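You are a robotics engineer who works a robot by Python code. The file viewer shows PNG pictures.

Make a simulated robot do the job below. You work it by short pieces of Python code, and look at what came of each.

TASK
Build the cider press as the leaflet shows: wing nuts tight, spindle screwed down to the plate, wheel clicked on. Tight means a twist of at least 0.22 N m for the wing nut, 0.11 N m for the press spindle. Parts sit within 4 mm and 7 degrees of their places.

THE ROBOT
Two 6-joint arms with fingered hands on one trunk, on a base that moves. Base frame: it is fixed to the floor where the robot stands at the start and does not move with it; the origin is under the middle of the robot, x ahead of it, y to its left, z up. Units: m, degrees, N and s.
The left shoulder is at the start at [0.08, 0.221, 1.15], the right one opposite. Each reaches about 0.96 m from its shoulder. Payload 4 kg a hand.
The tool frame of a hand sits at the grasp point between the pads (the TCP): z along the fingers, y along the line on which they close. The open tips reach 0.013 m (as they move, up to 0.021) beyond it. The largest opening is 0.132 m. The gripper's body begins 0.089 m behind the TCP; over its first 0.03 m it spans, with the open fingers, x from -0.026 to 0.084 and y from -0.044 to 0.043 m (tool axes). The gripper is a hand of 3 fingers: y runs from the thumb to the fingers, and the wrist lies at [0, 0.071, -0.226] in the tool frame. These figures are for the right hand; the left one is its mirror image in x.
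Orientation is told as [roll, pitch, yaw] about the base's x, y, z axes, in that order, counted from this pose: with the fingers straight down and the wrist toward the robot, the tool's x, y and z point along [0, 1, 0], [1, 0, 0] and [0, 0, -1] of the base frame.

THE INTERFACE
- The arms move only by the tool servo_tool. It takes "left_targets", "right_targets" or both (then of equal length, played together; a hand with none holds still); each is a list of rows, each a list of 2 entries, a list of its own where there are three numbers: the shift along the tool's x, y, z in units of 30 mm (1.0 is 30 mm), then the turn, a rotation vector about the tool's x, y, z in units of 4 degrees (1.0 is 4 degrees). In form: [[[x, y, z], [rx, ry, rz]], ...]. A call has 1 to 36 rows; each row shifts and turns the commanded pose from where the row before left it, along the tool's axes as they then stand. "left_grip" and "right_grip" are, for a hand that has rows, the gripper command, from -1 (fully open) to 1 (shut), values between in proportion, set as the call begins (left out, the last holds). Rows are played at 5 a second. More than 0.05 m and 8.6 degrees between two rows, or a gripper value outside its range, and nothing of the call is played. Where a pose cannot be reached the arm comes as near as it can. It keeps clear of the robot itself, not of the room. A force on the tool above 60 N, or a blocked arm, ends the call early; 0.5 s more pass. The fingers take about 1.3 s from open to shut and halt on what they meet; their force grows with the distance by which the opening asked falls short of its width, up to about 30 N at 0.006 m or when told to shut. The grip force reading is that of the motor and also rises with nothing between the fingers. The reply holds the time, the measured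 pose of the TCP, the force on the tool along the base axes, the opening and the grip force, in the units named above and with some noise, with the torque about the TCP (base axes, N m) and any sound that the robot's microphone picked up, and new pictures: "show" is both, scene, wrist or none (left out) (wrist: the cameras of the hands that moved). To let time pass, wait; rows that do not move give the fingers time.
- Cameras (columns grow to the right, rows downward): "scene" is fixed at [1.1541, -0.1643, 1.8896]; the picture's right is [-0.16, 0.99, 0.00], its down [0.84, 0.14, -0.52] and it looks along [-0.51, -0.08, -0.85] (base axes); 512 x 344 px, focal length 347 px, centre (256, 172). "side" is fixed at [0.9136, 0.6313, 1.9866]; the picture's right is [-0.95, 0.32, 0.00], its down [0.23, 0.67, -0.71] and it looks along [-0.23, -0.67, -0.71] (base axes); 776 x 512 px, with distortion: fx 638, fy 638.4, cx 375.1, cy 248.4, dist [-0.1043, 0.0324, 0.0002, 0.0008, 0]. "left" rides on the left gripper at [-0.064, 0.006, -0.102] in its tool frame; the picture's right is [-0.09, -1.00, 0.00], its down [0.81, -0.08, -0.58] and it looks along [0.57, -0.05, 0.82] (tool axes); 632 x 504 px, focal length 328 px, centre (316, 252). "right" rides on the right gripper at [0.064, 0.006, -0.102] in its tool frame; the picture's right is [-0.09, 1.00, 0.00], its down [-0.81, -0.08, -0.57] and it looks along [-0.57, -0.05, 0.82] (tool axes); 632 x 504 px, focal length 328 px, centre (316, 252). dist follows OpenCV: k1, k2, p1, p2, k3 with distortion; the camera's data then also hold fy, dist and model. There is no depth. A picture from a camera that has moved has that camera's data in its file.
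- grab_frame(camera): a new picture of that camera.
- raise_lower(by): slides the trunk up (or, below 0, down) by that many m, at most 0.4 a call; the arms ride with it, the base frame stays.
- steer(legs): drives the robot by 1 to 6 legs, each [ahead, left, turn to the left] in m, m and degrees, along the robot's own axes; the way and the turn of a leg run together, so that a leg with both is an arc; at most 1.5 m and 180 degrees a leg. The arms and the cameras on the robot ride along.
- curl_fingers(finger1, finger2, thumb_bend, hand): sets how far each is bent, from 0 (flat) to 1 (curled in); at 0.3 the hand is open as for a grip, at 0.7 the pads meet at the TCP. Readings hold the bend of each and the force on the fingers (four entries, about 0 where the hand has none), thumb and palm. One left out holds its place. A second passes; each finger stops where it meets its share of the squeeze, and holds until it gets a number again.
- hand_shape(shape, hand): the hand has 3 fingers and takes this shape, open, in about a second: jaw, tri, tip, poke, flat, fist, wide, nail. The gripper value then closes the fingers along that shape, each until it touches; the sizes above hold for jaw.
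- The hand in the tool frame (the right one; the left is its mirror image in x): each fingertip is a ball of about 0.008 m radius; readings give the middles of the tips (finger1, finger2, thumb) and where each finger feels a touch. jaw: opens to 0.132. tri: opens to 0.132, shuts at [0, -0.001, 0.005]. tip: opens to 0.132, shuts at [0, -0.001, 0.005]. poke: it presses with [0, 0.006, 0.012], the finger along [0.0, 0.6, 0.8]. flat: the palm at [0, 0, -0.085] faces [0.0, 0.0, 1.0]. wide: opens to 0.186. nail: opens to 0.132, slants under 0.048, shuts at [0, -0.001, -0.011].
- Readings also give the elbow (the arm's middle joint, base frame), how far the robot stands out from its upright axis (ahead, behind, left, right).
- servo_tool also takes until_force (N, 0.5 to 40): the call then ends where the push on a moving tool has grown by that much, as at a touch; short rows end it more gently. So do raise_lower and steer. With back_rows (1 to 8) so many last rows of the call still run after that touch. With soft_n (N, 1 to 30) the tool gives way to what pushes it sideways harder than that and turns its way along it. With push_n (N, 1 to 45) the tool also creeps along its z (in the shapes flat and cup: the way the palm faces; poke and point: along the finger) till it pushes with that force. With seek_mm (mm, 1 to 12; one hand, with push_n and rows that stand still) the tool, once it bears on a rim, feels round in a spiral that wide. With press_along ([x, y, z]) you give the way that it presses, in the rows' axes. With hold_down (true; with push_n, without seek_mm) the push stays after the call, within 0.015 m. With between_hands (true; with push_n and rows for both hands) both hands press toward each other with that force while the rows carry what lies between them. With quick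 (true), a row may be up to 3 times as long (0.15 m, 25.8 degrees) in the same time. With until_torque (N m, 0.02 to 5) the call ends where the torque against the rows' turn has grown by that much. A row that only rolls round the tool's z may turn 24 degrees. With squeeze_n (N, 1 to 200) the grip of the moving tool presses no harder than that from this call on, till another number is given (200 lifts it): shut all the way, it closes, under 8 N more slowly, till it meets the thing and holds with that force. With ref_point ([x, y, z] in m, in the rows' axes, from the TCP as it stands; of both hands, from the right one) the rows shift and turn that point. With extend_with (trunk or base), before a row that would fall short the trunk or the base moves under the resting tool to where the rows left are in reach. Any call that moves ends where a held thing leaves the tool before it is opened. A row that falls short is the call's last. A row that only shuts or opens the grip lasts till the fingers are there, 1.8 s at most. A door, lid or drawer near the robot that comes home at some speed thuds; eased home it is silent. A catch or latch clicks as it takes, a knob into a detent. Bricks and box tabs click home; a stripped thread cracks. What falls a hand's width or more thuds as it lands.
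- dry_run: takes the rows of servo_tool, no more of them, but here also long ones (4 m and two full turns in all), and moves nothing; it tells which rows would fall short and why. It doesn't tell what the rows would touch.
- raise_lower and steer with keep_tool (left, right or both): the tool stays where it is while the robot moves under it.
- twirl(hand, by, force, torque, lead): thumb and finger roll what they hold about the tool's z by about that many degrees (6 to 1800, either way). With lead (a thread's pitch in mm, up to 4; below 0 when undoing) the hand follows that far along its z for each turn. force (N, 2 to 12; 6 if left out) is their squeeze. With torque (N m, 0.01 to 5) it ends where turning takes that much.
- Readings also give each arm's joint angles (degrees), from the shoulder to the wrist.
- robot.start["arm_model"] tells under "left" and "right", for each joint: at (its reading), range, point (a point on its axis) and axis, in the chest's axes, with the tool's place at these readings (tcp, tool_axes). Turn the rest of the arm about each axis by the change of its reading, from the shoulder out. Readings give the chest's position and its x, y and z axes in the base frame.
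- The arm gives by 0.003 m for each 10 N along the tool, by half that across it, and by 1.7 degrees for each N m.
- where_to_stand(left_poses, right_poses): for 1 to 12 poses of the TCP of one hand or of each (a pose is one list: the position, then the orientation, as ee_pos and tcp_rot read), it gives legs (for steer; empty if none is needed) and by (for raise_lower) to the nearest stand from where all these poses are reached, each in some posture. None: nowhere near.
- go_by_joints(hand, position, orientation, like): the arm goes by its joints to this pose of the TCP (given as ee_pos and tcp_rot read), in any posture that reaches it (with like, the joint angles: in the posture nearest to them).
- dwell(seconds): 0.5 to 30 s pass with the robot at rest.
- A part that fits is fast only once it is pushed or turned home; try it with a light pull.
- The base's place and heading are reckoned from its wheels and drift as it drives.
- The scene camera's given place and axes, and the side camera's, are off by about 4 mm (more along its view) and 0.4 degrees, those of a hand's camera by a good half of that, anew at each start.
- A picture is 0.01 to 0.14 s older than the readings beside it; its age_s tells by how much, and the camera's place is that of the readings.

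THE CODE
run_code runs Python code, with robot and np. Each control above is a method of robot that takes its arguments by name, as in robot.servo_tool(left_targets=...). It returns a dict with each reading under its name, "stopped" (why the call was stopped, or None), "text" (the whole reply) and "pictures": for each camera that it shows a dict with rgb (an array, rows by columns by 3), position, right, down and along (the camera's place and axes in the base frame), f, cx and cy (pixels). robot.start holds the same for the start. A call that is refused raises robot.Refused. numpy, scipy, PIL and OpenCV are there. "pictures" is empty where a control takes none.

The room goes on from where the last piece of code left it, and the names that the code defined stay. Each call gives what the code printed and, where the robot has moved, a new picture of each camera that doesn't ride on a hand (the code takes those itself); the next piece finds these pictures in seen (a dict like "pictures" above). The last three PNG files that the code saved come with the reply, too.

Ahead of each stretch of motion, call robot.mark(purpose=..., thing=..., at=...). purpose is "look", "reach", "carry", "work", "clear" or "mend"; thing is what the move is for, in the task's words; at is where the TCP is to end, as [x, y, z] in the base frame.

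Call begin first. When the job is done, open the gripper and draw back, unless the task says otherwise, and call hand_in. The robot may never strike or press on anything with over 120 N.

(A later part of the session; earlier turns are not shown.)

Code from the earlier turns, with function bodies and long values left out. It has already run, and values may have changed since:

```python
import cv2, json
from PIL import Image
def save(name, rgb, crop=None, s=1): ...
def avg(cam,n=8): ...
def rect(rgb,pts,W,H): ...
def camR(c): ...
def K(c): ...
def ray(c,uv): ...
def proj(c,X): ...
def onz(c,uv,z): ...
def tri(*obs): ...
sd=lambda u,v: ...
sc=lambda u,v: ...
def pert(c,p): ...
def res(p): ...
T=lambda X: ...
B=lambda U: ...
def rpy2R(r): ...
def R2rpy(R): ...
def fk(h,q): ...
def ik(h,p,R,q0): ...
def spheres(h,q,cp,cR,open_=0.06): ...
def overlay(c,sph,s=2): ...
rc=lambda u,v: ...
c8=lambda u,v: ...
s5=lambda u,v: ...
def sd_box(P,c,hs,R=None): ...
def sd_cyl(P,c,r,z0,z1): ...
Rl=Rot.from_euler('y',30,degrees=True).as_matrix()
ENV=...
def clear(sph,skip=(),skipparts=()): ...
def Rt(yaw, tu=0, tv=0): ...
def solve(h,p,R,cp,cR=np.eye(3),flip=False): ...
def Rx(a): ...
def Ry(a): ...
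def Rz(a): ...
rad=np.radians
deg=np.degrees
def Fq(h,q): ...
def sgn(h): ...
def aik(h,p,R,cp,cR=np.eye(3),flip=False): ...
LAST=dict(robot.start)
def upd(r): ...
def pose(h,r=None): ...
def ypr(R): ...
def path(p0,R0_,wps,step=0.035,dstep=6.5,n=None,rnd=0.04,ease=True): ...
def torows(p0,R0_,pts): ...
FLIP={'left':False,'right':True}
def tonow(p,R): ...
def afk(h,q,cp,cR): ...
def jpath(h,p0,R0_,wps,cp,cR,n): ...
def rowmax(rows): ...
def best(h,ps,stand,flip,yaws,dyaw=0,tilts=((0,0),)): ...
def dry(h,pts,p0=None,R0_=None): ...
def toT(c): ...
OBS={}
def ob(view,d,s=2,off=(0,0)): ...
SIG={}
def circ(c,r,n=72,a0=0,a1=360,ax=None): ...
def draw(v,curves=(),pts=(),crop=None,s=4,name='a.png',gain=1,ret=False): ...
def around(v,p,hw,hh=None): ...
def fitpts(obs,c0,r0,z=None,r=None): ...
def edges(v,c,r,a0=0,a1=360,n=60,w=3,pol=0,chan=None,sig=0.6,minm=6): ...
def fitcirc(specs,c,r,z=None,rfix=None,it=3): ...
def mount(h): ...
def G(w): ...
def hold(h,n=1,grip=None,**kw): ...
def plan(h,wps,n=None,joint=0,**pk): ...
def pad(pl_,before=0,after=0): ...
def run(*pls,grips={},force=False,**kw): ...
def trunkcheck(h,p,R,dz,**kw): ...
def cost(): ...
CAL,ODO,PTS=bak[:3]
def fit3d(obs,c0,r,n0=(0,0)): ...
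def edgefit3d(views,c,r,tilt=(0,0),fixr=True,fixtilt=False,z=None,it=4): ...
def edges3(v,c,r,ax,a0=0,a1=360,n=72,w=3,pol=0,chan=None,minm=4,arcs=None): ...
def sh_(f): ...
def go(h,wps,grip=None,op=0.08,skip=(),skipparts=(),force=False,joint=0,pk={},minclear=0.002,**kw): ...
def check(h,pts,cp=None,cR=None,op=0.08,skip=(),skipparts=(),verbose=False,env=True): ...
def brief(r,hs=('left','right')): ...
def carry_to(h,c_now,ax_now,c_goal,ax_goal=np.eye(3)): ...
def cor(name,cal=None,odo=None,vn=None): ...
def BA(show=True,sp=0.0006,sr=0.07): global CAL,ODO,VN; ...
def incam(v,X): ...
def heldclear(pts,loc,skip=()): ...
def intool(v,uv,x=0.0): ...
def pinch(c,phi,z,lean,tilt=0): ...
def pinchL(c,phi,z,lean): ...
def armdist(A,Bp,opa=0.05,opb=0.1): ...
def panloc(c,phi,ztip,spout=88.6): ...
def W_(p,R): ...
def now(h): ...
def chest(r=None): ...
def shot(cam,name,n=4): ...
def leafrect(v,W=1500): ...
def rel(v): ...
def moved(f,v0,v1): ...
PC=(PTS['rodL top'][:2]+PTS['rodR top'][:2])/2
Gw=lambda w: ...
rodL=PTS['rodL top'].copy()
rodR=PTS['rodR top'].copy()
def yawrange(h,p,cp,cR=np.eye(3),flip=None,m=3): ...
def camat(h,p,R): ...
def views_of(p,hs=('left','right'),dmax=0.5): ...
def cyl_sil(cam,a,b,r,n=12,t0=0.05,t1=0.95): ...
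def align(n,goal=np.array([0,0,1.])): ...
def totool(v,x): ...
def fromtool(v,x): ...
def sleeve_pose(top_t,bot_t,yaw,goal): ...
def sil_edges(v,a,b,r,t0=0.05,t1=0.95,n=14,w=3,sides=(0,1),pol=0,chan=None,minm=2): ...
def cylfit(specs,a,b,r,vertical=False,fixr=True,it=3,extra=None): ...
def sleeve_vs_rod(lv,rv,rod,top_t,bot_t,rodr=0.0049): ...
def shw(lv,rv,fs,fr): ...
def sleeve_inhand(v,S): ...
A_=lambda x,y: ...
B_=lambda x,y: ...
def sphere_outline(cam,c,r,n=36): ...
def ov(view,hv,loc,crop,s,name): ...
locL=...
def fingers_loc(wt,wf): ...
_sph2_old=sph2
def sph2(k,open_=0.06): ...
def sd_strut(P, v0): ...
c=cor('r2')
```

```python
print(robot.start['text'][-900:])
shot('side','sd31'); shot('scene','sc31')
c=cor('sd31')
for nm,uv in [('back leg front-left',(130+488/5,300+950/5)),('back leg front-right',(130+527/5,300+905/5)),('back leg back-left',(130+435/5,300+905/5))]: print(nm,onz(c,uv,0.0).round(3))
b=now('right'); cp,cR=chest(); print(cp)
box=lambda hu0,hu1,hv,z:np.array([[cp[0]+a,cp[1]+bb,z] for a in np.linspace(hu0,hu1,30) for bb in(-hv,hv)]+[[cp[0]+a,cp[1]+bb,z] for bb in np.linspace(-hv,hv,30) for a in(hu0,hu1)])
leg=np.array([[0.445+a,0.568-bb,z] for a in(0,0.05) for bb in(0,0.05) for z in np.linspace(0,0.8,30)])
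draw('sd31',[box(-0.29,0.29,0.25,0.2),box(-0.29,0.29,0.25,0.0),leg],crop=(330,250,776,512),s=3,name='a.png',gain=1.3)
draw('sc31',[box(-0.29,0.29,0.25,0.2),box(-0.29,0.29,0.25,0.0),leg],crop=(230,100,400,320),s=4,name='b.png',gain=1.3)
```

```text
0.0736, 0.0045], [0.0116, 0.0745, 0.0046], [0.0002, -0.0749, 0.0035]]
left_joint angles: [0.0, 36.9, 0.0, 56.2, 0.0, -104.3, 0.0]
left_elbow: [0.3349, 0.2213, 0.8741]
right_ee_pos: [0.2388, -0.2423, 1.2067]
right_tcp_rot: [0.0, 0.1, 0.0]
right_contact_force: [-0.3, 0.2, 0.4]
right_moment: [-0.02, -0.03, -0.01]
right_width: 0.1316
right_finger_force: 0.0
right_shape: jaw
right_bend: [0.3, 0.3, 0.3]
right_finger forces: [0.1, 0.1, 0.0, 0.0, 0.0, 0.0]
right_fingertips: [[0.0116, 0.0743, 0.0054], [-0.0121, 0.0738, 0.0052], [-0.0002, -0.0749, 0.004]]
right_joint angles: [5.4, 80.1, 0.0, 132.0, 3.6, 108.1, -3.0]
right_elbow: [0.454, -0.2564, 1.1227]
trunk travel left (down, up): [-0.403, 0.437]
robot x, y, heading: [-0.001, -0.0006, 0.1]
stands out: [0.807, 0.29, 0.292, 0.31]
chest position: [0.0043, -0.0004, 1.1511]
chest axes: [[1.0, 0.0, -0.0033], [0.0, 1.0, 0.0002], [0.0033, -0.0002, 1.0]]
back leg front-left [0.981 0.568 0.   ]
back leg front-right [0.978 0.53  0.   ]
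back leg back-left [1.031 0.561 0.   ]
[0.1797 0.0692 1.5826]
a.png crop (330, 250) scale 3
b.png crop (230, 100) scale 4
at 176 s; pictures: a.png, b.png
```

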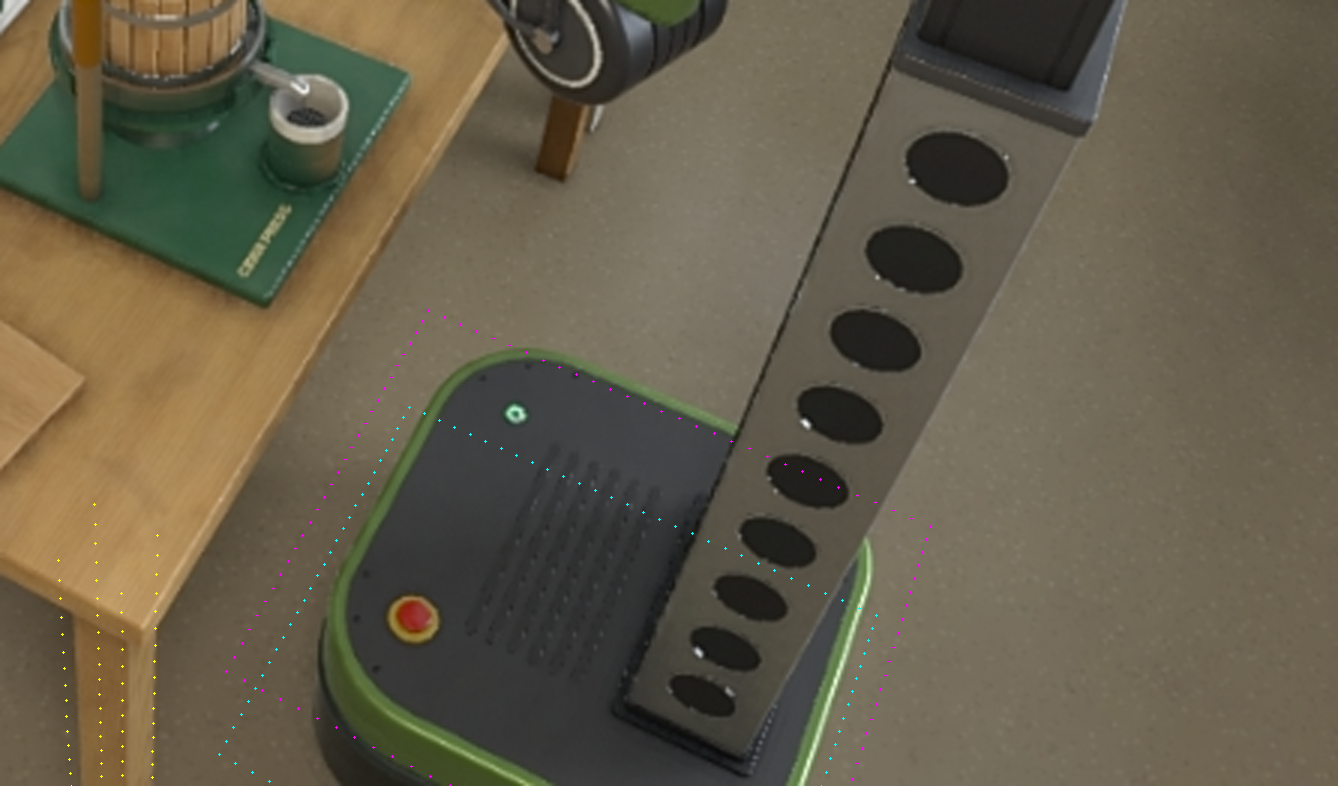

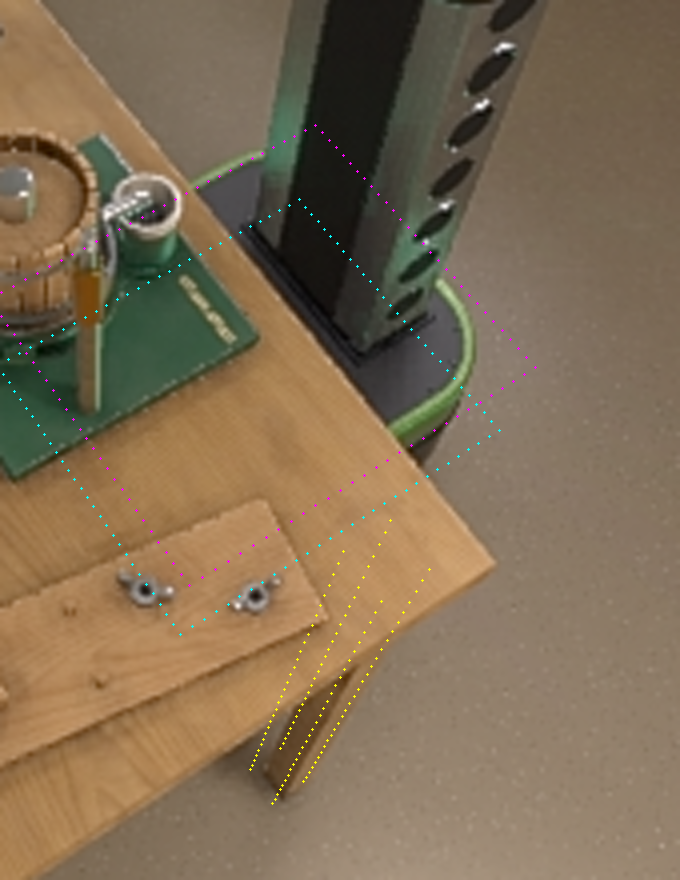

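```python
ENV['leaf2']=lambda P:sd_box(P,(0.910,-0.454,0.975),(0.004,0.21,0.149),Rl)
def stand(bu,bv,th,cz): return np.array([bu,bv,cz])+Rz(rad(th))@np.array([0.004,0,0]),Rz(rad(th))
def thumb_pose(c,R,w): return np.array(c)-R@np.array([0,-(w/2+0.008),0.004]),R
def rep(nm,h,p,R,st,op,skip=('beam',)):
    k=aik(h,p,R,*st,FLIP[h])
    if k is None: print(nm,'unreachable'); return
    S=sph2(k,op); o={}
    for e in ENV:
        if e in skip: continue
        c_=clear(S,skip=[x for x in ENV if x!=e])
        if c_[0]<0.035: o[e]=(c_[0],c_[2])
    print(nm,k['q'].round().astype(int),round(k['m']),o)
for (bu,bv,th) in [(0.185,0.32,12)]:
  for cz in (1.28,1.32):
    st=stand(bu,bv,th,cz); print('stand',bu,bv,th,cz)
    rep('drag0','right',*thumb_pose((1.0057,-0.0757,0.8676),Rt(180,18,0),0.05),st,0.05)
    rep('drag1','right',*thumb_pose((0.987,-0.171,0.8676),Rt(180,6,0),0.05),st,0.05)
    for tu in (24,26):
        rep('pick%d'%tu,'right',(0.981,-0.064,0.860),Rt(175,tu,0),st,(0.065,0.012))
        rep('open%d'%tu,'right',(0.981,-0.064,0.860),Rt(175,tu,0),st,(0.095,0.095))
        for dz in (0.1,0.15,0.2,0.25): rep('   lift %.2f'%dz,'right',(0.981,-0.07,0.860+dz),Rt(175,tu,0),stand(bu,bv,th,cz+dz),(0.065,0.012))
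  st=stand(bu,bv,th,1.585)
  for tu in (24,26):
    for z in (1.16,1.09): rep('place%d'%tu,'right',(0.6005,0.209,z),Rt(179.2,tu,0),st,(0.065,0.012))
  print([(nm,yawrange('left',p,*st)) for nm,p in [('nutL',np.r_[rodL[:2],1.12]),('nutR',np.r_[rodR[:2],1.12]),('sp hi',np.r_[PC,1.21]),('sp lo',np.r_[PC,1.15]),('nut1',(0.663,0.473,0.865)),('nut2',(0.595,0.523,0.865)),('spindle',(0.812,0.468,0.945))]])
  for cz in (1.2,1.25,1.3): print(cz,yawrange('left',(0.961,0.472,0.865),*stand(bu,bv,th,cz),m=8))
```

```text
stand 0.185 0.32 12 1.28
drag0 [  36   49    0   52 -149   70  -20] 15 {'wall': (0.012, 'fing'), 'leaf': (0.019, 'wrist'), 'rods': (0.02, 'elbow')}
drag1 [  41   50    0   51 -156   68  -29] 8 {'wall': (0.031, 'fing'), 'leaf2': (0.01, 'cam')}
pick24 [  36   51    0   45 -147   66  -16] 17 {'table': (0.023, 'fing'), 'wall': (0.002, 'fing'), 'leaf': (0.023, 'wrist'), 'rods': (0.022, 'elbow')}
open24 [  36   51    0   45 -147   66  -16] 17 {'table': (0.025, 'fing'), 'wall': (0.001, 'fing'), 'leaf': (0.023, 'wrist'), 'rods': (0.022, 'elbow')}
   lift 0.10 [  37   52    0   43 -146   66  -17] 18 {'wall': (0.002, 'fing')}
   lift 0.15 [  37   52    0   43 -146   66  -17] 18 {'wall': (0.002, 'fing'), 'leaf': (0.024, 'fing')}
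   lift 0.20 [  37   52    0   43 -146   66  -17] 18 {'wall': (0.002, 'fing'), 'leaf': (0.006, 'fing')}
   lift 0.25 [  37   52    0   43 -146   66  -17] 18 {'wall': (0.002, 'fing'), 'leaf': (0.023, 'fing')}
pick26 [  37   52    0   42 -145   66  -17] 19 {'table': (0.023, 'fing'), 'wall': (0.002, 'fing'), 'leaf': (0.031, 'wrist'), 'rods': (0.026, 'elbow')}
open26 [  37   52    0   42 -145   66  -17] 19 {'table': (0.024, 'fing'), 'wall': (0.001, 'fing'), 'leaf': (0.031, 'wrist'), 'rods': (0.026, 'elbow')}
   lift 0.10 [  37   52    0   41 -144   66  -18] 20 {'wall': (0.002, 'fing')}
   lift 0.15 [  37   52    0   41 -144   66  -18] 20 {'wall': (0.002, 'fing'), 'leaf': (0.025, 'fing')}
   lift 0.20 [  37   52    0   41 -144   66  -18] 20 {'wall': (0.002, 'fing'), 'leaf': (0.007, 'fing')}
   lift 0.25 [  37   52    0   41 -144   66  -18] 20 {'wall': (0.002, 'fing'), 'leaf': (0.023, 'fing')}
stand 0.185 0.32 12 1.32
drag0 [  36   48    0   45 -148   64  -24] 16 {'wall': (0.012, 'fing'), 'leaf': (0.02, 'wrist'), 'rods': (0.023, 'elbow')}
drag1 [  41   50    0   45 -155   62  -32] 9 {'wall': (0.031, 'fing'), 'leaf2': (0.01, 'cam')}
pick24 [  36   52    0   36 -145   60  -21] 19 {'table': (0.023, 'fing'), 'wall': (0.002, 'fing'), 'leaf': (0.024, 'wrist'), 'rods': (0.029, 'elbow')}
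open24 [  36   52    0   36 -145   60  -21] 19 {'table': (0.025, 'fing'), 'wall': (0.001, 'fing'), 'leaf': (0.024, 'wrist'), 'rods': (0.029, 'elbow')}
   lift 0.10 [  37   53    0   34 -144   59  -22] 20 {'wall': (0.002, 'fing')}
   lift 0.15 [  37   53    0   34 -144   59  -22] 20 {'wall': (0.002, 'fing'), 'leaf': (0.024, 'fing')}
   lift 0.20 [  37   53    0   34 -144   59  -22] 20 {'wall': (0.002, 'fing'), 'leaf': (0.006, 'fing')}
   lift 0.25 [  37   53    0   34 -144   59  -22] 20 {'wall': (0.002, 'fing'), 'leaf': (0.023, 'fing')}
pick26 [  37   53    0   33 -142   59  -22] 21 {'table': (0.023, 'fing'), 'wall': (0.002, 'fing'), 'leaf': (0.032, 'wrist')}
open26 [  37   53    0   33 -142   59  -22] 21 {'table': (0.024, 'fing'), 'wall': (0.001, 'fing'), 'leaf': (0.032, 'wrist')}
   lift 0.10 [  37   54    0   30 -142   59  -23] 18 {'wall': (0.002, 'fing')}
   lift 0.15 [  37   54    0   30 -142   59  -23] 18 {'wall': (0.002, 'fing'), 'leaf': (0.025, 'fing')}
   lift 0.20 [  37   54    0   30 -142   59  -23] 18 {'wall': (0.002, 'fing'), 'leaf': (0.007, 'fing')}
   lift 0.25 [  37   54    0   30 -142   59  -23] 18 {'wall': (0.002, 'fing'), 'leaf': (0.023, 'fing')}
place24 [  13  -20    0  141 -162   80   13] 2 {}
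place24 [  13  -24    0  132 -160   67    8] 4 {'rods': (0.027, 'cam'), 'plate': (0.025, 'fing')}
place26 [  14  -20    0  141 -159   80   12] 5 {}
place26 [  14  -24    0  131 -157   67    7] 7 {'rods': (0.023, 'cam'), 'plate': (0.025, 'fing')}
[('nutL', [(65, 135), (160, 235)]), ('nutR', [(25, 120), (145, 235)]), ('sp hi', [(65, 125), (155, 210)]), ('sp lo', [(55, 125), (150, 225)]), ('nut1', [(-180, 160)]), ('nut2', [(-175, 170)]), ('spindle', [(-180, -115), (95, 165)])]
1.2 [(-170, -135), (120, 160)]
1.25 [(-170, -140), (130, 160)]
1.3 [(-175, -160), (145, 160)]
at 176 s; pictures: none, as the robot has not moved
```

```python
def equiv(p,R,st):
    cp,cR=chest(); return cp+cR@st[1].T@(np.array(p)-st[0]), cR@st[1].T@R
for (bu,bv,th) in [(0.185,0.32,12),(0.175,0.325,10),(0.18,0.33,6),(0.19,0.335,0),(0.17,0.32,10)]:
    st=stand(bu,bv,th,1.585); print('stand',bu,bv,th,'shoulder',(st[0]+st[1]@np.array([0.076,-0.221,0])).round(3))
    tg=[equiv((0.72,0.1,1.17),Rt(-170,20,0),st)]+[equiv((0.6005,0.209,z),Rt(179.2,26,0),st) for z in (1.16,1.12,1.085)]
    p0,R0_=now('right'); pts=path(p0,R0_,tg,n=20,rnd=0,ease=False)
    print('  ',dry('right',pts,p0,R0_)); rep('   place','right',(0.6005,0.209,1.09),Rt(179.2,26,0),st,(0.065,0.012)); rep('   place hi','right',(0.6005,0.209,1.16),Rt(179.2,26,0),st,(0.065,0.012))
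    for cz in (1.25,1.28):
        rep('   pick','right',(0.981,-0.064,0.860),Rt(175,26,0),stand(bu,bv,th,cz),(0.065,0.012)); rep('   drag1','right',*thumb_pose((0.987,-0.171,0.8676),Rt(180,6,0),0.05),stand(bu,bv,th,cz),0.05)
    print('   wheel',yawrange('left',(0.961,0.472,0.865),*stand(bu,bv,th,1.25),m=8))
```

```text
stand 0.185 0.32 12 shoulder [0.309 0.12  1.585]
   every row is in reach
   place [  14  -24    0  131 -157   67    7] 7 {'rods': (0.023, 'cam'), 'plate': (0.025, 'fing')}
   place hi [  14  -20    0  141 -159   80   12] 5 {}
   pick [  37   52    0   47 -146   70  -14] 18 {'table': (0.023, 'fing'), 'wall': (0.002, 'fing'), 'leaf': (0.03, 'wrist'), 'rods': (0.027, 'elbow')}
   drag1 [  41   51    0   54 -156   72  -27] 8 {'wall': (0.031, 'fing'), 'leaf2': (0.01, 'cam')}
   pick [  37   52    0   42 -145   66  -17] 19 {'table': (0.023, 'fing'), 'wall': (0.002, 'fing'), 'leaf': (0.031, 'wrist'), 'rods': (0.026, 'elbow')}
   drag1 [  41   50    0   51 -156   68  -29] 8 {'wall': (0.031, 'fing'), 'leaf2': (0.01, 'cam')}
   wheel [(-170, -140), (130, 160)]
stand 0.175 0.325 10 shoulder [0.292 0.121 1.585]
   every row is in reach
   place [  12  -21    0  129 -157   68    7] 7 {'rods': (0.023, 'cam'), 'plate': (0.025, 'fing')}
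   place hi [  12  -17    0  139 -159   80   12] 5 {}
   pick [  34   57    0   38 -145   66  -16] 19 {'table': (0.023, 'fing'), 'wall': (0.002, 'fing'), 'leaf': (0.031, 'wrist'), 'rods': (0.029, 'elbow')}
   drag1 [  38   54    0   47 -156   69  -28] 8 {'wall': (0.031, 'fing'), 'leaf2': (0.01, 'cam')}
   pick [  34   57    0   31 -143   61  -20] 19 {'table': (0.023, 'fing'), 'wall': (0.002, 'fing'), 'leaf': (0.031, 'wrist')}
   drag1 [  38   54    0   43 -156   65  -30] 8 {'wall': (0.031, 'fing'), 'leaf2': (0.01, 'cam')}
   wheel [(-170, -145), (130, 160)]
stand 0.18 0.33 6 shoulder [0.283 0.119 1.585]
   every row is in reach
   place [   8  -20    0  128 -158   68    8] 6 {'rods': (0.023, 'cam'), 'plate': (0.025, 'fing')}
   place hi [   8  -16    0  137 -159   80   13] 5 {}
   pick [  30   59    0   32 -144   63  -17] 20 {'table': (0.023, 'fing'), 'wall': (0.002, 'fing'), 'leaf': (0.031, 'wrist'), 'rods': (0.034, 'elbow')}
   drag1 [  34   56    0   43 -156   67  -28] 8 {'wall': (0.031, 'fing'), 'leaf2': (0.01, 'cam')}
   pick [  30   62    0   22 -142   57  -23] 10 {'table': (0.023, 'fing'), 'wall': (0.002, 'fing'), 'leaf': (0.032, 'wrist')}
   drag1 [  34   56    0   38 -155   62  -31] 9 {'wall': (0.031, 'fing'), 'leaf2': (0.01, 'cam')}
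   wheel [(-170, -125), (110, 155)]
stand 0.19 0.335 0 shoulder [0.27  0.114 1.585]
   every row is in reach
   place [   1  -18    0  127 -159   68    9] 5 {'rods': (0.023, 'cam'), 'plate': (0.025, 'fing')}
   place hi [   1  -13    0  136 -160   80   14] 4 {}
   pick [  23   66    0   19 -143   58  -21] 7 {'table': (0.023, 'fing'), 'wall': (0.002, 'fing'), 'leaf': (0.032, 'wrist')}
   drag1 [  27   59    0   37 -156   64  -29] 8 {'wall': (0.031, 'fing'), 'leaf2': (0.01, 'cam')}
   pick unreachable
   drag1 [  27   60    0   31 -155   59  -31] 9 {'wall': (0.031, 'fing'), 'leaf2': (0.01, 'cam')}
   wheel [(-170, -100), (85, 155)]
stand 0.17 0.32 10 shoulder [0.287 0.116 1.585]
   every row is in reach
   place [  11  -20    0  129 -158   68    8] 6 {'rods': (0.023, 'cam'), 'plate': (0.025, 'fing')}
   place hi [  11  -16    0  138 -160   80   13] 4 {}
   pick [  34   57    0   36 -145   65  -16] 19 {'table': (0.023, 'fing'), 'wall': (0.002, 'fing'), 'leaf': (0.031, 'wrist'), 'rods': (0.033, 'elbow')}
   drag1 [  38   55    0   46 -157   68  -28] 7 {'wall': (0.031, 'fing'), 'leaf2': (0.01, 'cam')}
   pick [  34   59    0   28 -143   60  -20] 16 {'table': (0.023, 'fing'), 'wall': (0.002, 'fing'), 'leaf': (0.031, 'wrist')}
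   drag1 [  38   55    0   42 -156   64  -30] 8 {'wall': (0.031, 'fing'), 'leaf2': (0.01, 'cam')}
   wheel [(-170, -150), (135, 160)]
at 176 s; pictures: scene, side
```

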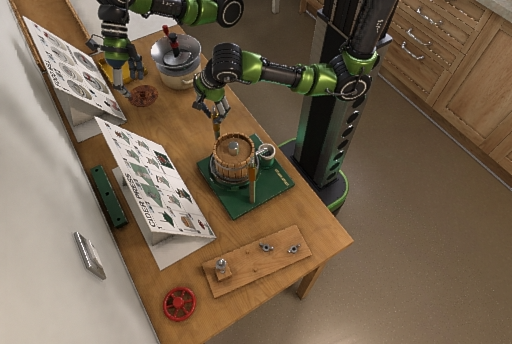

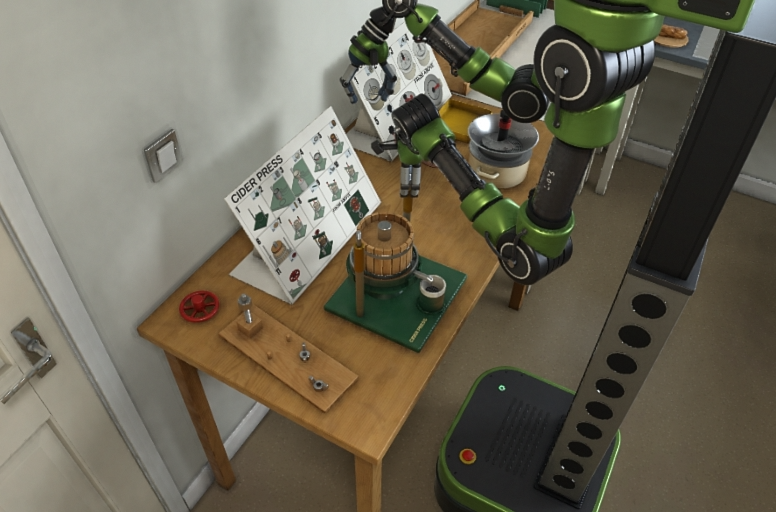

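```python
robot.mark(purpose='clear',thing='sleeve',at=list(B([0.65,0.15,1.235])))
r=hold('left',1,grip=G(0.04))
p1,R1=now('left'); cp,cR=chest()
print(yawrange('left',(0.65,0.15,1.235),cp,cR))
A=plan('left',[(p1+[0,0,0.06],R1),((0.65,0.15,1.235),Rt(130))],step=0.04); w=check('left',A['pts'],op=0.04); print(armdist(A,plan('right',[now('right')],n=1),0.04,0.06))
if w>0.003: r=run(A)
print([k for k in LAST if 'robot' in k],LAST['robot x, y, heading'] if 'robot x, y, heading' in LAST else None)
```

```text
left T [0.6123 0.0966 1.0709] [ -0.9  -2.6 120. ] F [ 0.1 -0.2 -0.6] M [ 0.016 -0.027 -0.01 ] w 0.0401 gf 0.1 q [-24  -3   0 115  21 -81 146]
[(110, 145), (175, 210)]
left rows 7 margin 10 max dq 5 clear (0.01, 'rods', 'fing', 0) q end [ -14.   11.    0.  129.   23. -105.  157.]
0.126
left T [0.6497 0.1501 1.234 ] [  0.   -0.2 129.9] F [0.1 0.3 0.7] M [ 0.014  0.001 -0.03 ] w 0.0401 gf 0.0 q [ -14   11    0  129   23 -105  157]
  at [0.6513 0.1498 1.2353] [  0.09  -0.11 129.85] err mm [ 1.3 -0.2  0.3]
['robot x, y, heading'] [0.1662, -0.0849, -48.7]
at 179 s; pictures: scene, side
```

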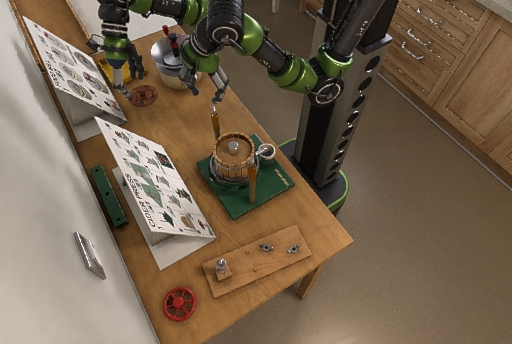

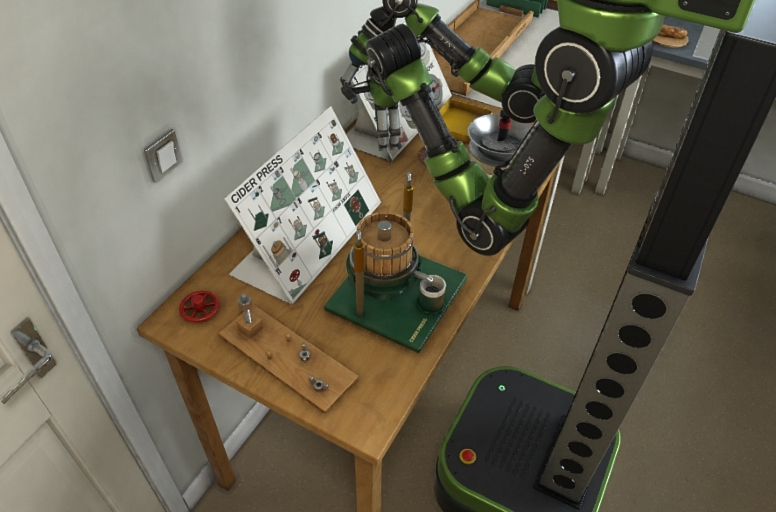

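```python
def basepose():
    x,y,h=LAST['robot x, y, heading']; p,R=W_(T([x,y,0]),Rz(rad(h+48.5))); return p[:2],deg(np.arctan2(R[1,0],R[0,0]))
def leg_to(goal,th):
    b,h=basepose(); d=Rz(rad(-h))[:2,:2]@(np.array(goal)-b); t=rad(th-h)
    V=np.eye(2) if abs(t)<1e-6 else np.array([[np.sin(t)/t,-(1-np.cos(t))/t],[(1-np.cos(t))/t,np.sin(t)/t]])
    a=np.linalg.solve(V,d); return [float(a[0]),float(a[1]),float(th-h)]
def simleg(leg,keep=(),ops={'left':0.04,'right':0.055}):
    b,h=basepose(); cp,cR=chest(); rel_={x:(cR.T@(now(x)[0]-cp),cR.T@now(x)[1]) for x in('left','right')}
    for f in np.linspace(0,1,6):
        t=rad(leg[2])*f+1e-9; V=np.array([[np.sin(t)/t,-(1-np.cos(t))/t],[(1-np.cos(t))/t,np.sin(t)/t]]); bb=b+Rz(rad(h))[:2,:2]@V@np.array(leg[:2])*f
        st=stand(bb[0],bb[1],h+leg[2]*f,cp[2]); o=[]
        for x in('left','right'):
            p,R=now(x) if x in keep else (st[0]+st[1]@rel_[x][0],st[1]@rel_[x][1])
            k=aik(x,p,R,*st,FLIP[x]); o.append((p.round(3),round(k['m']),clear(sph2(k,ops[x]))))
        print(bb.round(3),o)
print(basepose()); leg=leg_to((0.17,0.325),11); print(leg); simleg(leg,keep=('right',))
shot('right','r45'); shot('left','l41')
robot.mark(purpose='reach',thing='beam',at=list(B([1.0057,-0.0757,0.87])))
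r=upd(robot.steer(legs=[leg],keep_tool='right')); brief(r); print(basepose())
CUR=3; ODO[3]=ODO[2].copy(); shot('right','r46'); shot('left','l42')
draw('r46',pts=[rodL,rodR,PTS['base BR'],PTS['leaf BR'],PTS['base FR']],s=2,name='a.png',gain=1.1)
draw('l42',pts=[rodL,rodR,PTS['base FL'],PTS['base BL'],PTS['nut1'],PTS['nut2'],PTS['txt C']],s=2,name='b.png',gain=1.1)
```

```text
(array([0.175 , 0.0682]), np.float64(-0.16930476740205988))
[0.019292933897247035, 0.25656234894160995, 11.16930476740206]
[0.175 0.068] [(array([0.652, 0.148, 1.237]), 10, (0.12, 'rods', 'fing')), (array([ 0.791, -0.032,  1.192]), 8, (0.127, 'leaf', 'fing'))]
[0.178 0.12 ] [(array([0.651, 0.218, 1.237]), 10, (0.125, 'rods', 'fing')), (array([ 0.791, -0.032,  1.192]), 11, (0.127, 'leaf', 'fing'))]
[0.179 0.171] [(array([0.648, 0.288, 1.237]), 10, (0.107, 'rods', 'fing')), (array([ 0.791, -0.032,  1.192]), 15, (0.127, 'leaf', 'fing'))]
[0.178 0.222] [(array([0.642, 0.358, 1.237]), 10, (0.115, 'rods', 'fing')), (array([ 0.791, -0.032,  1.192]), 15, (0.127, 'leaf', 'fing'))]
[0.175 0.274] [(array([0.633, 0.427, 1.237]), 10, (0.141, 'rods', 'fing')), (array([ 0.791, -0.032,  1.192]), 12, (0.127, 'leaf', 'fing'))]
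[0.17  0.325] [(array([0.622, 0.496, 1.237]), 10, (0.188, 'rods', 'fing')), (array([ 0.791, -0.032,  1.192]), 10, (0.127, 'leaf', 'fing'))]
left T [0.62   0.4932 1.2348] [  0.   -0.3 141.3] F [-0.5 -0.1  0.1] M [0.021 0.008 0.02 ] w 0.0401 gf 0.1 q [ -14   11    0  129   23 -105  157]
right T [ 0.7922 -0.0347  1.191 ] [   0.1    0.3 -132.6] F [ 0.5 -0.6 -0.2] M [ 0.    0.   -0.02] w 0.0544 gf 0.1 q [  36   24    0  100 -140  105  -55]
(array([0.169 , 0.3241]), np.float64(11.230695232597947))
a.png crop (0, 0) scale 2
b.png crop (0, 0) scale 2
at 185 s; pictures: scene, side, a.png, b.png
```

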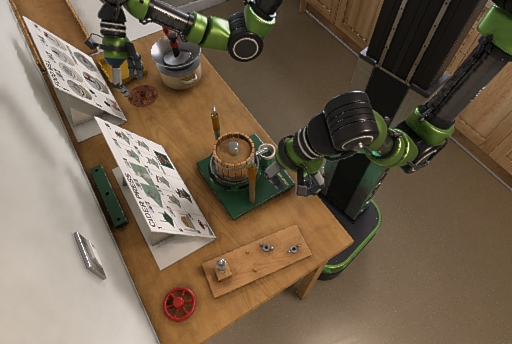

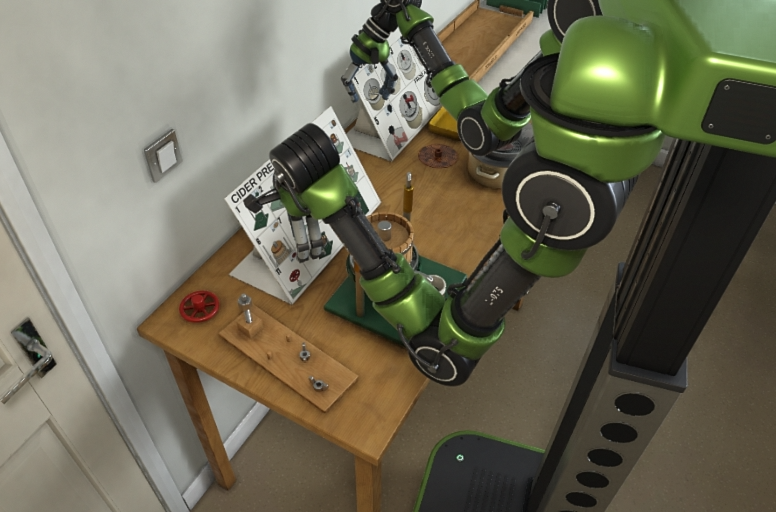

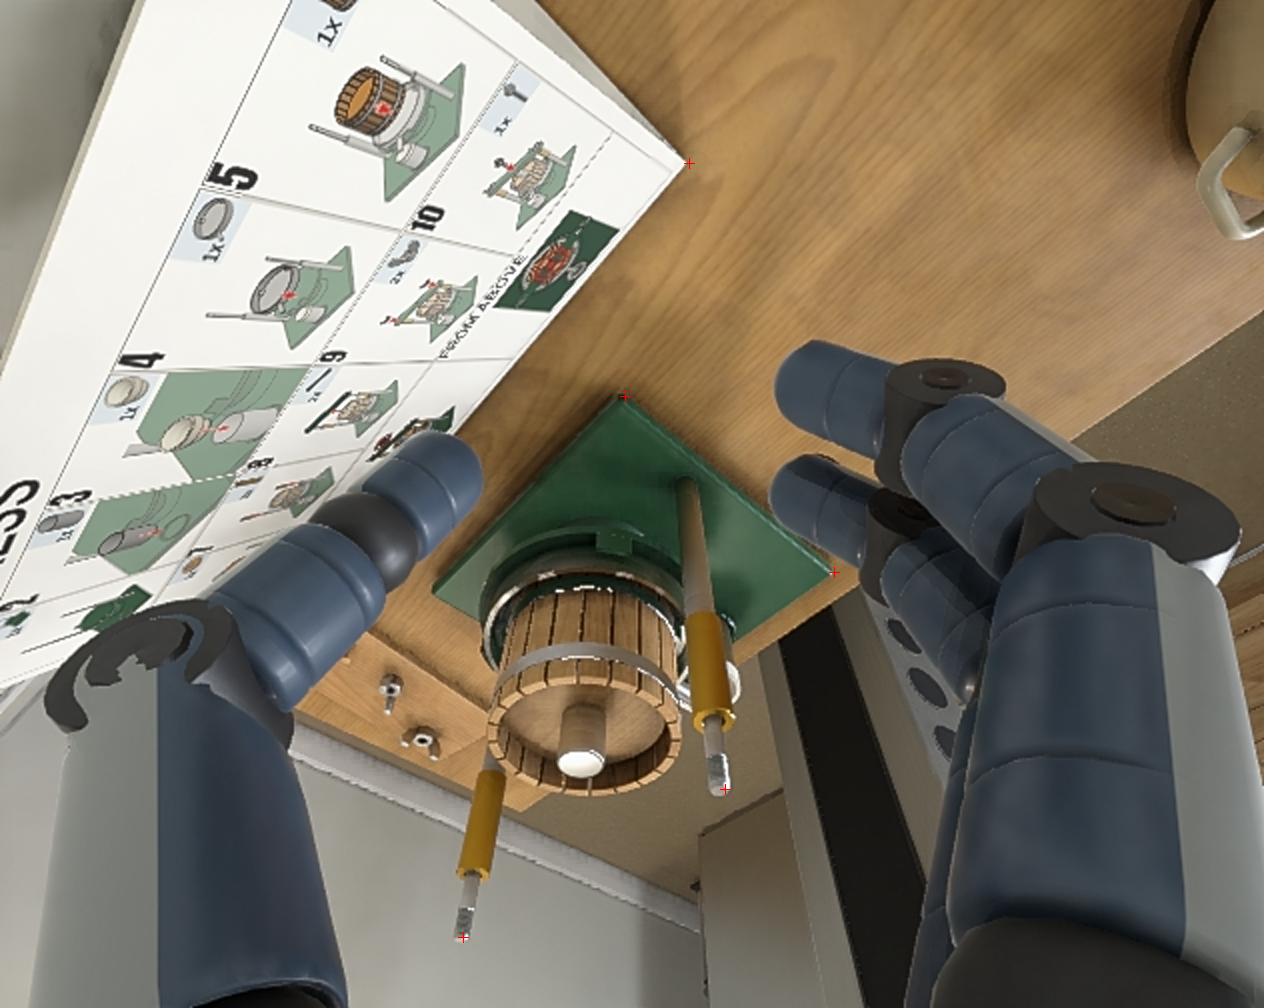

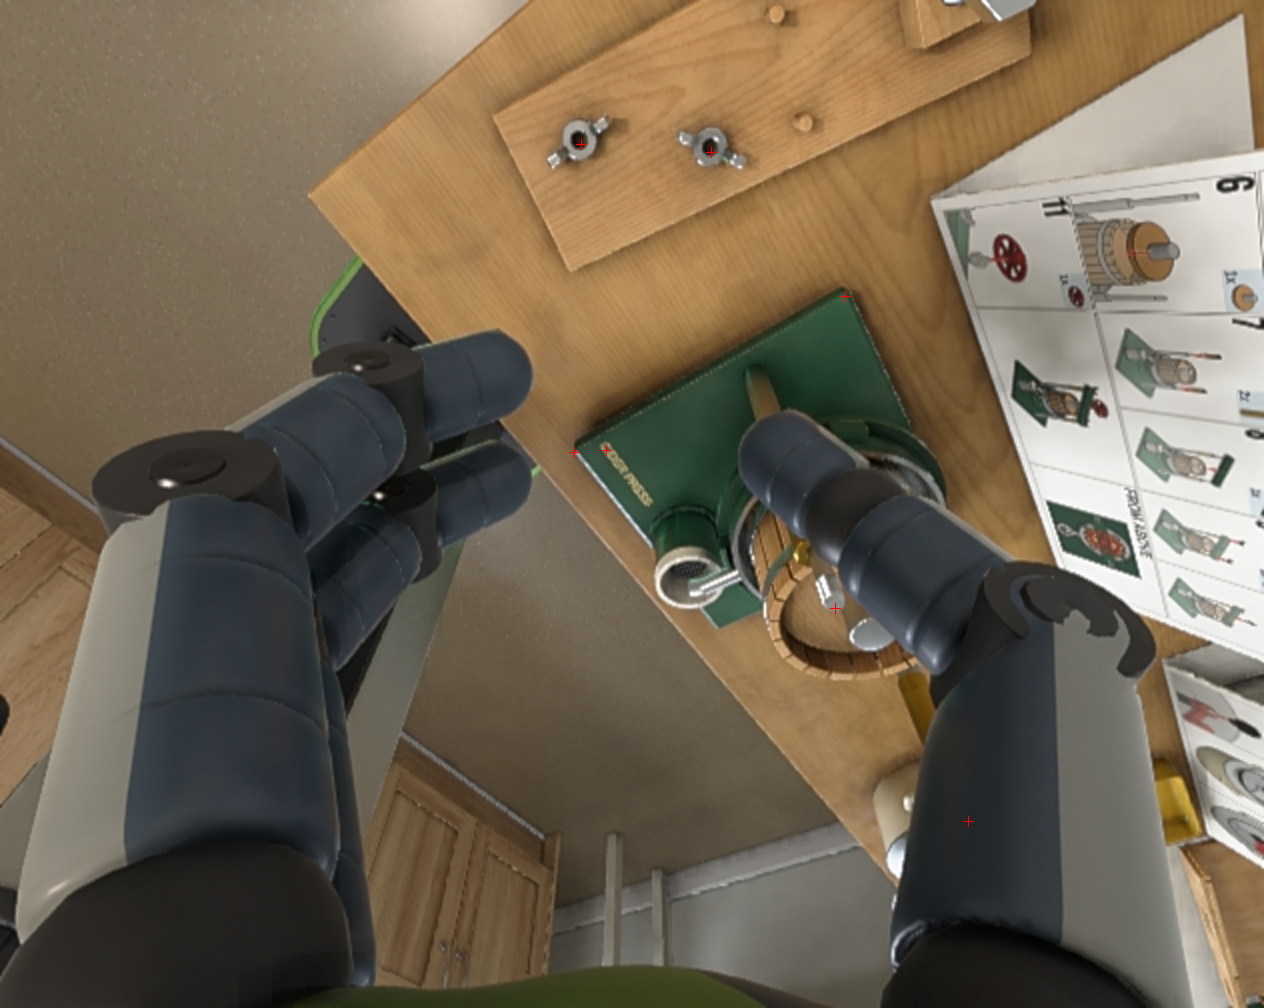

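```python
def montage(items,hw=12,s=10,name='a.png',cols=6,gain=1.2):
    ims=[];org=[]
    for v,k in items:
        p=PTS[k] if isinstance(k,str) else np.array(k); uv=proj(cor(v),p)[0]; x0,y0=int(uv[0])-hw,int(uv[1])-hw
        rgb=np.pad(cor(v)['rgb'],((40,40),(40,40),(0,0))); im=rgb[y0+40:y0+40+2*hw,x0+40:x0+40+2*hw]
        im=cv2.resize(np.clip(255*(np.clip(im,0,255)/255)**(1/gain),0,255).astype(np.uint8),None,fx=s,fy=s,interpolation=cv2.INTER_CUBIC)
        q=(uv-[x0,y0])*s; cv2.drawMarker(im,(int(q[0]),int(q[1])),(255,0,0),cv2.MARKER_CROSS,8,1); cv2.putText(im,f'{v} {k if isinstance(k,str) else ""}',(3,12),0,0.42,(0,255,255),1)
        ims.append(im); org.append((v,k,x0,y0))
    while len(ims)%cols: ims.append(np.zeros_like(ims[0]))
    Image.fromarray(np.vstack([np.hstack(ims[i:i+cols]) for i in range(0,len(ims),cols)])).save(name)
    global MONT; MONT=(org,hw,s,cols)
def mpick(pts):
    org,hw,s,cols=MONT; W=2*hw*s
    for x,y in pts:
        v,k,x0,y0=org[int(y//W)*cols+int(x//W)]; OBS[(v,k)]=np.array([x0+(x%W)/s,y0+(y%W)/s])
montage([(v,k) for v in('r45','r46') for k in ('rodR top','rodL top','base BR','base FR','leaf BR','nut2')]+[('l42',k) for k in ('nut1','nut2','base FL','base BL','rodL top','table corner FL','board c1','board c2','leaf BL','leaf foot','txt C')]+[('r46','nut1')])
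```

```text
at 185 s; pictures: a.png
```

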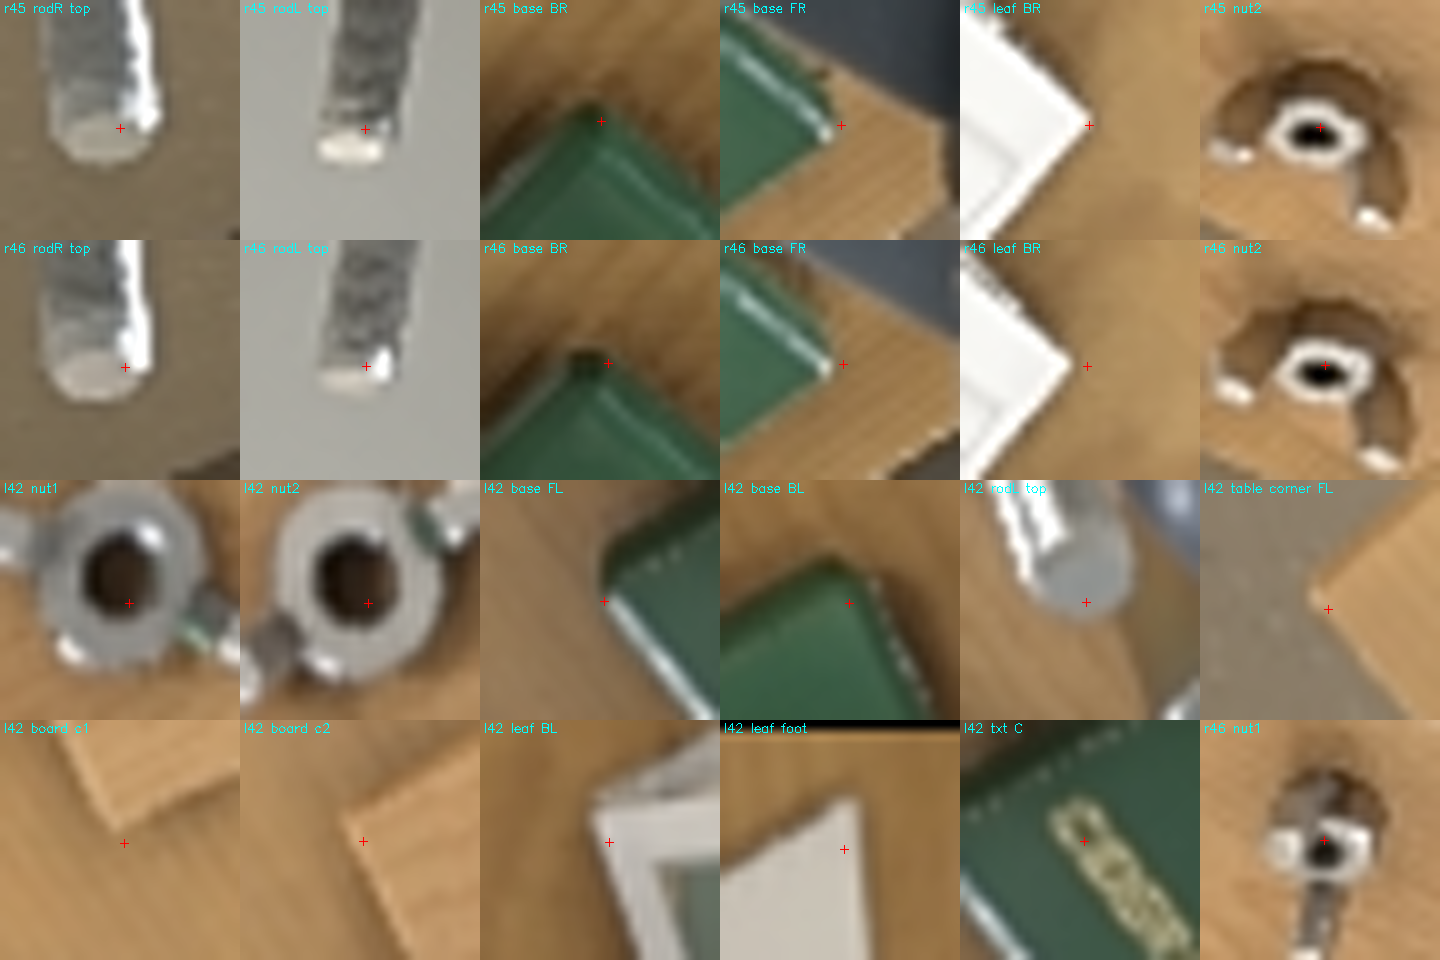

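```python
mpick([(103,141),(350,148),(590,133),(828,137),(1088,123),(1315,134),
       (95,377),(353,379),(587,378),(826,372),(1071,365),(1324,373),
       (122,576),(357,581),(608,596),(832,582),(1084,585),(1309,597),
       (115,829),(343,821),(591,815),(857,797),(1078,820),(1324,849)])
for (v,k) in list(OBS):
    if v in('r45','r46','l42') and k in('base BR','base BL','base FR','base FL','leaf BL'): SIG[(v,k)]=1.2
BA(show=['rodL top','rodR top','nut1','nut2','beam h1','beam h2','leaf foot R','base BR'])
montage([('l35','rodL top'),('l34','rodL top'),('l40','rodR top'),('l27','rodL top'),('l23','rodL top'),('l23','rodR top'),('l29','nut1'),('l29','nut2'),('l36','nut1'),('l31','nut2'),('l23','nut1'),('l23','nut2')],hw=24,s=5)
```

```text
left [-2.1  0.9 -1.1] [-0.01 -0.05  0.38] sd [0.5 0.8 1. ]
right [ 1.5 -1.9  1.9] [-0.05  0.14 -0.17] sd [0.5 0.8 1. ]
side [ 2.4  0.9 -4.3] [-0.13 -0.24 -0.01] sd [3.1 3.2 2.4]
scene [ 3.3 -0.   0.1] [ 0.02 -0.39  0.05] sd [2.8 3.  2.1]
odo {0: (array([0.7, 1.6]), np.float64(-0.41)), 2: (array([ 0.9, -0.5]), np.float64(0.01)), 3: (array([ 0.1, -0.7]), np.float64(-0.27))}
view shifts {'l1': [0.1, -0.2, 0.2], 'l17': [0.5, 0.1, -0.0], 'l2': [0.0, 0.3, -0.2], 'l20': [-0.0, -0.0, -0.0], 'l4': [-0.3, 0.1, -0.5], 'l42': [-0.2, -0.2, -0.3], 'l5': [0.4, 0.1, 0.8], 'l6': [0.1, 0.3, -0.3], 'l7': [-0.3, -0.2, -0.0], 'l9': [-0.1, 0.1, 0.6], 'r0': [-0.1, -0.1, -0.0], 'r1': [-0.1, 0.2, 0.3], 'r14': [0.3, -0.6, -0.2], 'r15': [-0.0, 0.0, 0.1], 'r2': [-0.5, -0.3, -0.0], 'r22': [-0.2, 0.3, 0.6], 'r3': [-0.1, 0.0, -0.1], 'r4': [-0.1, -0.3, -0.2], 'r45': [-0.2, -0.4, -0.4], 'r46': [0.2, 0.2, -0.0], 'r6': [0.3, 0.5, 0.2], 'r7': [0.2, -0.1, -0.2], 'r_pre': [0.2, 0.1, -0.1]}
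rodL top [0.6149 0.3165 1.1158] [0.5 0.6 1.2] {'side': 0.4, 'scene': 0.2, 'r_pre': 0.4, 'l6': 0.2, 'l17': 0.2, 'l20': 0.4, 'r45': 0.5, 'r46': 0.2, 'l42': 0.3}
rodR top [0.6121 0.1007 1.1158] [0.5 0.6 1.2] {'side': 0.6, 'scene': 0.3, 'r1': 0.2, 'r45': 0.3, 'r46': 0.1}
nut1 [0.6636 0.4728 0.8588] [0.6 0.6 1.4] {'side': 0.2, 'scene': 0.3, 'r_pre': 0.5, 'r1': 1.5, 'l6': 0.2, 'r2': 0.3, 'l7': 0.3, 'l9': 0.2, 'l17': 0.4, 'l42': 0.4, 'r46': 0.3}
nut2 [0.5955 0.5226 0.8594] [0.6 0.6 1.4] {'side': 0.2, 'scene': 0.2, 'r_pre': 0.5, 'r1': 0.4, 'l6': 0.1, 'r2': 0.1, 'l7': 0.3, 'l9': 0.1, 'l17': 0.5, 'r45': 0.2, 'r46': 0.1, 'l42': 0.3}
beam h1 [ 1.0057 -0.0759  0.8614] [0.7 0.9 2.1] {'scene': 0.3, 'r1': 0.4, 'r2': 0.3, 'r6': 0.1}
beam h2 [1.008  0.0325 0.8601] [0.8 1.3 2.1] {'scene': 0.3, 'r1': 0.2, 'r2': 0.2}
leaf foot R [ 0.9619 -0.065   0.8428] [0.5 0.9 1.6] {'scene': 0.6, 'r1': 0.4, 'r2': 0.3, 'r3': 0.2, 'r4': 0.0}
base BR [0.6986 0.0784 0.8536] [0.8 0.8 1.8] {'r_pre': 0.4, 'r1': 0.7, 'r2': 1.0, 'r6': 1.5, 'l17': 0.4, 'r22': 2.3, 'l20': 0.4, 'r45': 0.3, 'r46': 0.3}
at 185 s; pictures: a.png
```

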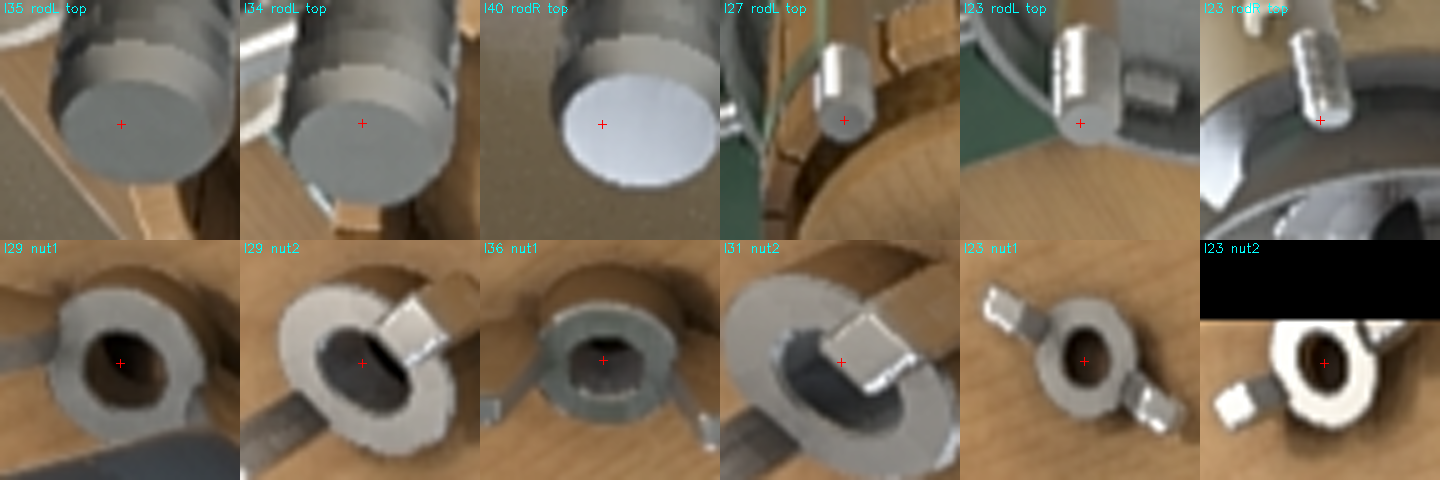

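```python
rodL=PTS['rodL top'].copy(); rodR=PTS['rodR top'].copy(); H1=np.array([1.0057,-0.0759])
cp,cR=chest(); print(cp); DZ=1.27-cp[2]
for vv in (-0.10,-0.11,-0.12,-0.13):
  for uu in (0.995,1.003):
    pp,Rp=thumb_pose((uu,vv,0.8676-DZ+0.04),Rt(180,15,0),0.054); print(uu,vv,end=' ')
    w=(9,)
    for f in np.linspace(0,1,33):
        k=aik('right',pp+[0,0,DZ*f],Rp,cp+[0,0,DZ*f],cR,True); c_=clear(sph2(k,0.054),skip=('beam',))
        if c_[0]<w[0]: w=c_+(round(f,2),)
    print(w,k['q'].round(),round(k['m']))
trunkcheck('left',*now('left'),DZ,op=0.04)
k=aik('left',now('left')[0]+[0,0,DZ],now('left')[1],cp+[0,0,DZ],cR,False); print(k['el'],k['p'])
```

```text
[0.1745 0.3211 1.5825]
0.995 -0.1 (0.015, 'leaf', 'fing', np.float64(0.38)) [  36.   52.    0.   54. -152.   74.  -19.] 12
1.003 -0.1 (0.016, 'wall', 'fing', np.float64(0.0)) [  36.   54.    0.   50. -152.   73.  -20.] 12
0.995 -0.11 (0.021, 'leaf2', 'cam', np.float64(0.78)) [  37.   53.    0.   52. -151.   74.  -21.] 13
1.003 -0.11 (0.016, 'wall', 'fing', np.float64(0.0)) [  36.   55.    0.   48. -151.   72.  -21.] 13
0.995 -0.12 (0.011, 'leaf2', 'cam', np.float64(0.81)) [  38.   54.    0.   50. -151.   73.  -22.] 13
1.003 -0.12 (0.011, 'leaf2', 'cam', np.float64(0.75)) [  37.   56.    0.   46. -151.   71.  -22.] 13
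0.995 -0.13 (0.001, 'leaf2', 'cam', np.float64(0.81)) [  38.   56.    0.   47. -150.   73.  -23.] 14
1.003 -0.13 (0.001, 'leaf2', 'cam', np.float64(0.75)) [  38.   58.    0.   44. -150.   71.  -24.] 14
left trunk move clear (0.056, 'table', 'fore', np.float64(1.0))
[0.3192 0.5476 0.9104] [0.6215 0.4919 0.9228]
at 185 s; pictures: none, as the robot has not moved
```

```python
pp,Rp=thumb_pose((0.997,-0.107,0.8676-DZ+0.035),Rt(180,15,0),0.054); print(pp)
r=go('right',[((0.88,-0.085,1.215),Rt(-157,9,0)),(pp,Rp)],op=0.054,skip=('beam',))
if r is not None:
    shot('right','r47'); draw('r47',pts=[PTS['beam h1'],PTS['beam h2'],PTS['leaf TR'],PTS['leaf foot R'],PTS['beam c1'],PTS['beam c2']],s=2,name='a.png',gain=1.2)
    trunkcheck('right',*now('right'),DZ,op=0.054,skip=('beam',))
```

```text
[ 0.962 -0.108  1.219]
right rows 10 margin 12 max dq 7 clear (0.022, 'wall', 'fing', 9) q end [  36.   53.    0.   51. -152.   73.  -21.]
right T [ 0.965  -0.1029  1.2204] [ -15.2   -0.1 -179.6] F [ 0.4 -0.5 -0.3] M [0. 0. 0.] w 0.0544 gf 0.0 q [  37   53    0   52 -152   73  -21]
  at [ 0.9633 -0.1073  1.22  ] [ -15.04   -0.11 -179.85] err mm [1.3 0.7 1. ]
a.png crop (0, 0) scale 2
right trunk move clear (0.021, 'wall', 'fing', np.float64(0.0))
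at 188 s; pictures: scene, side, a.png
```

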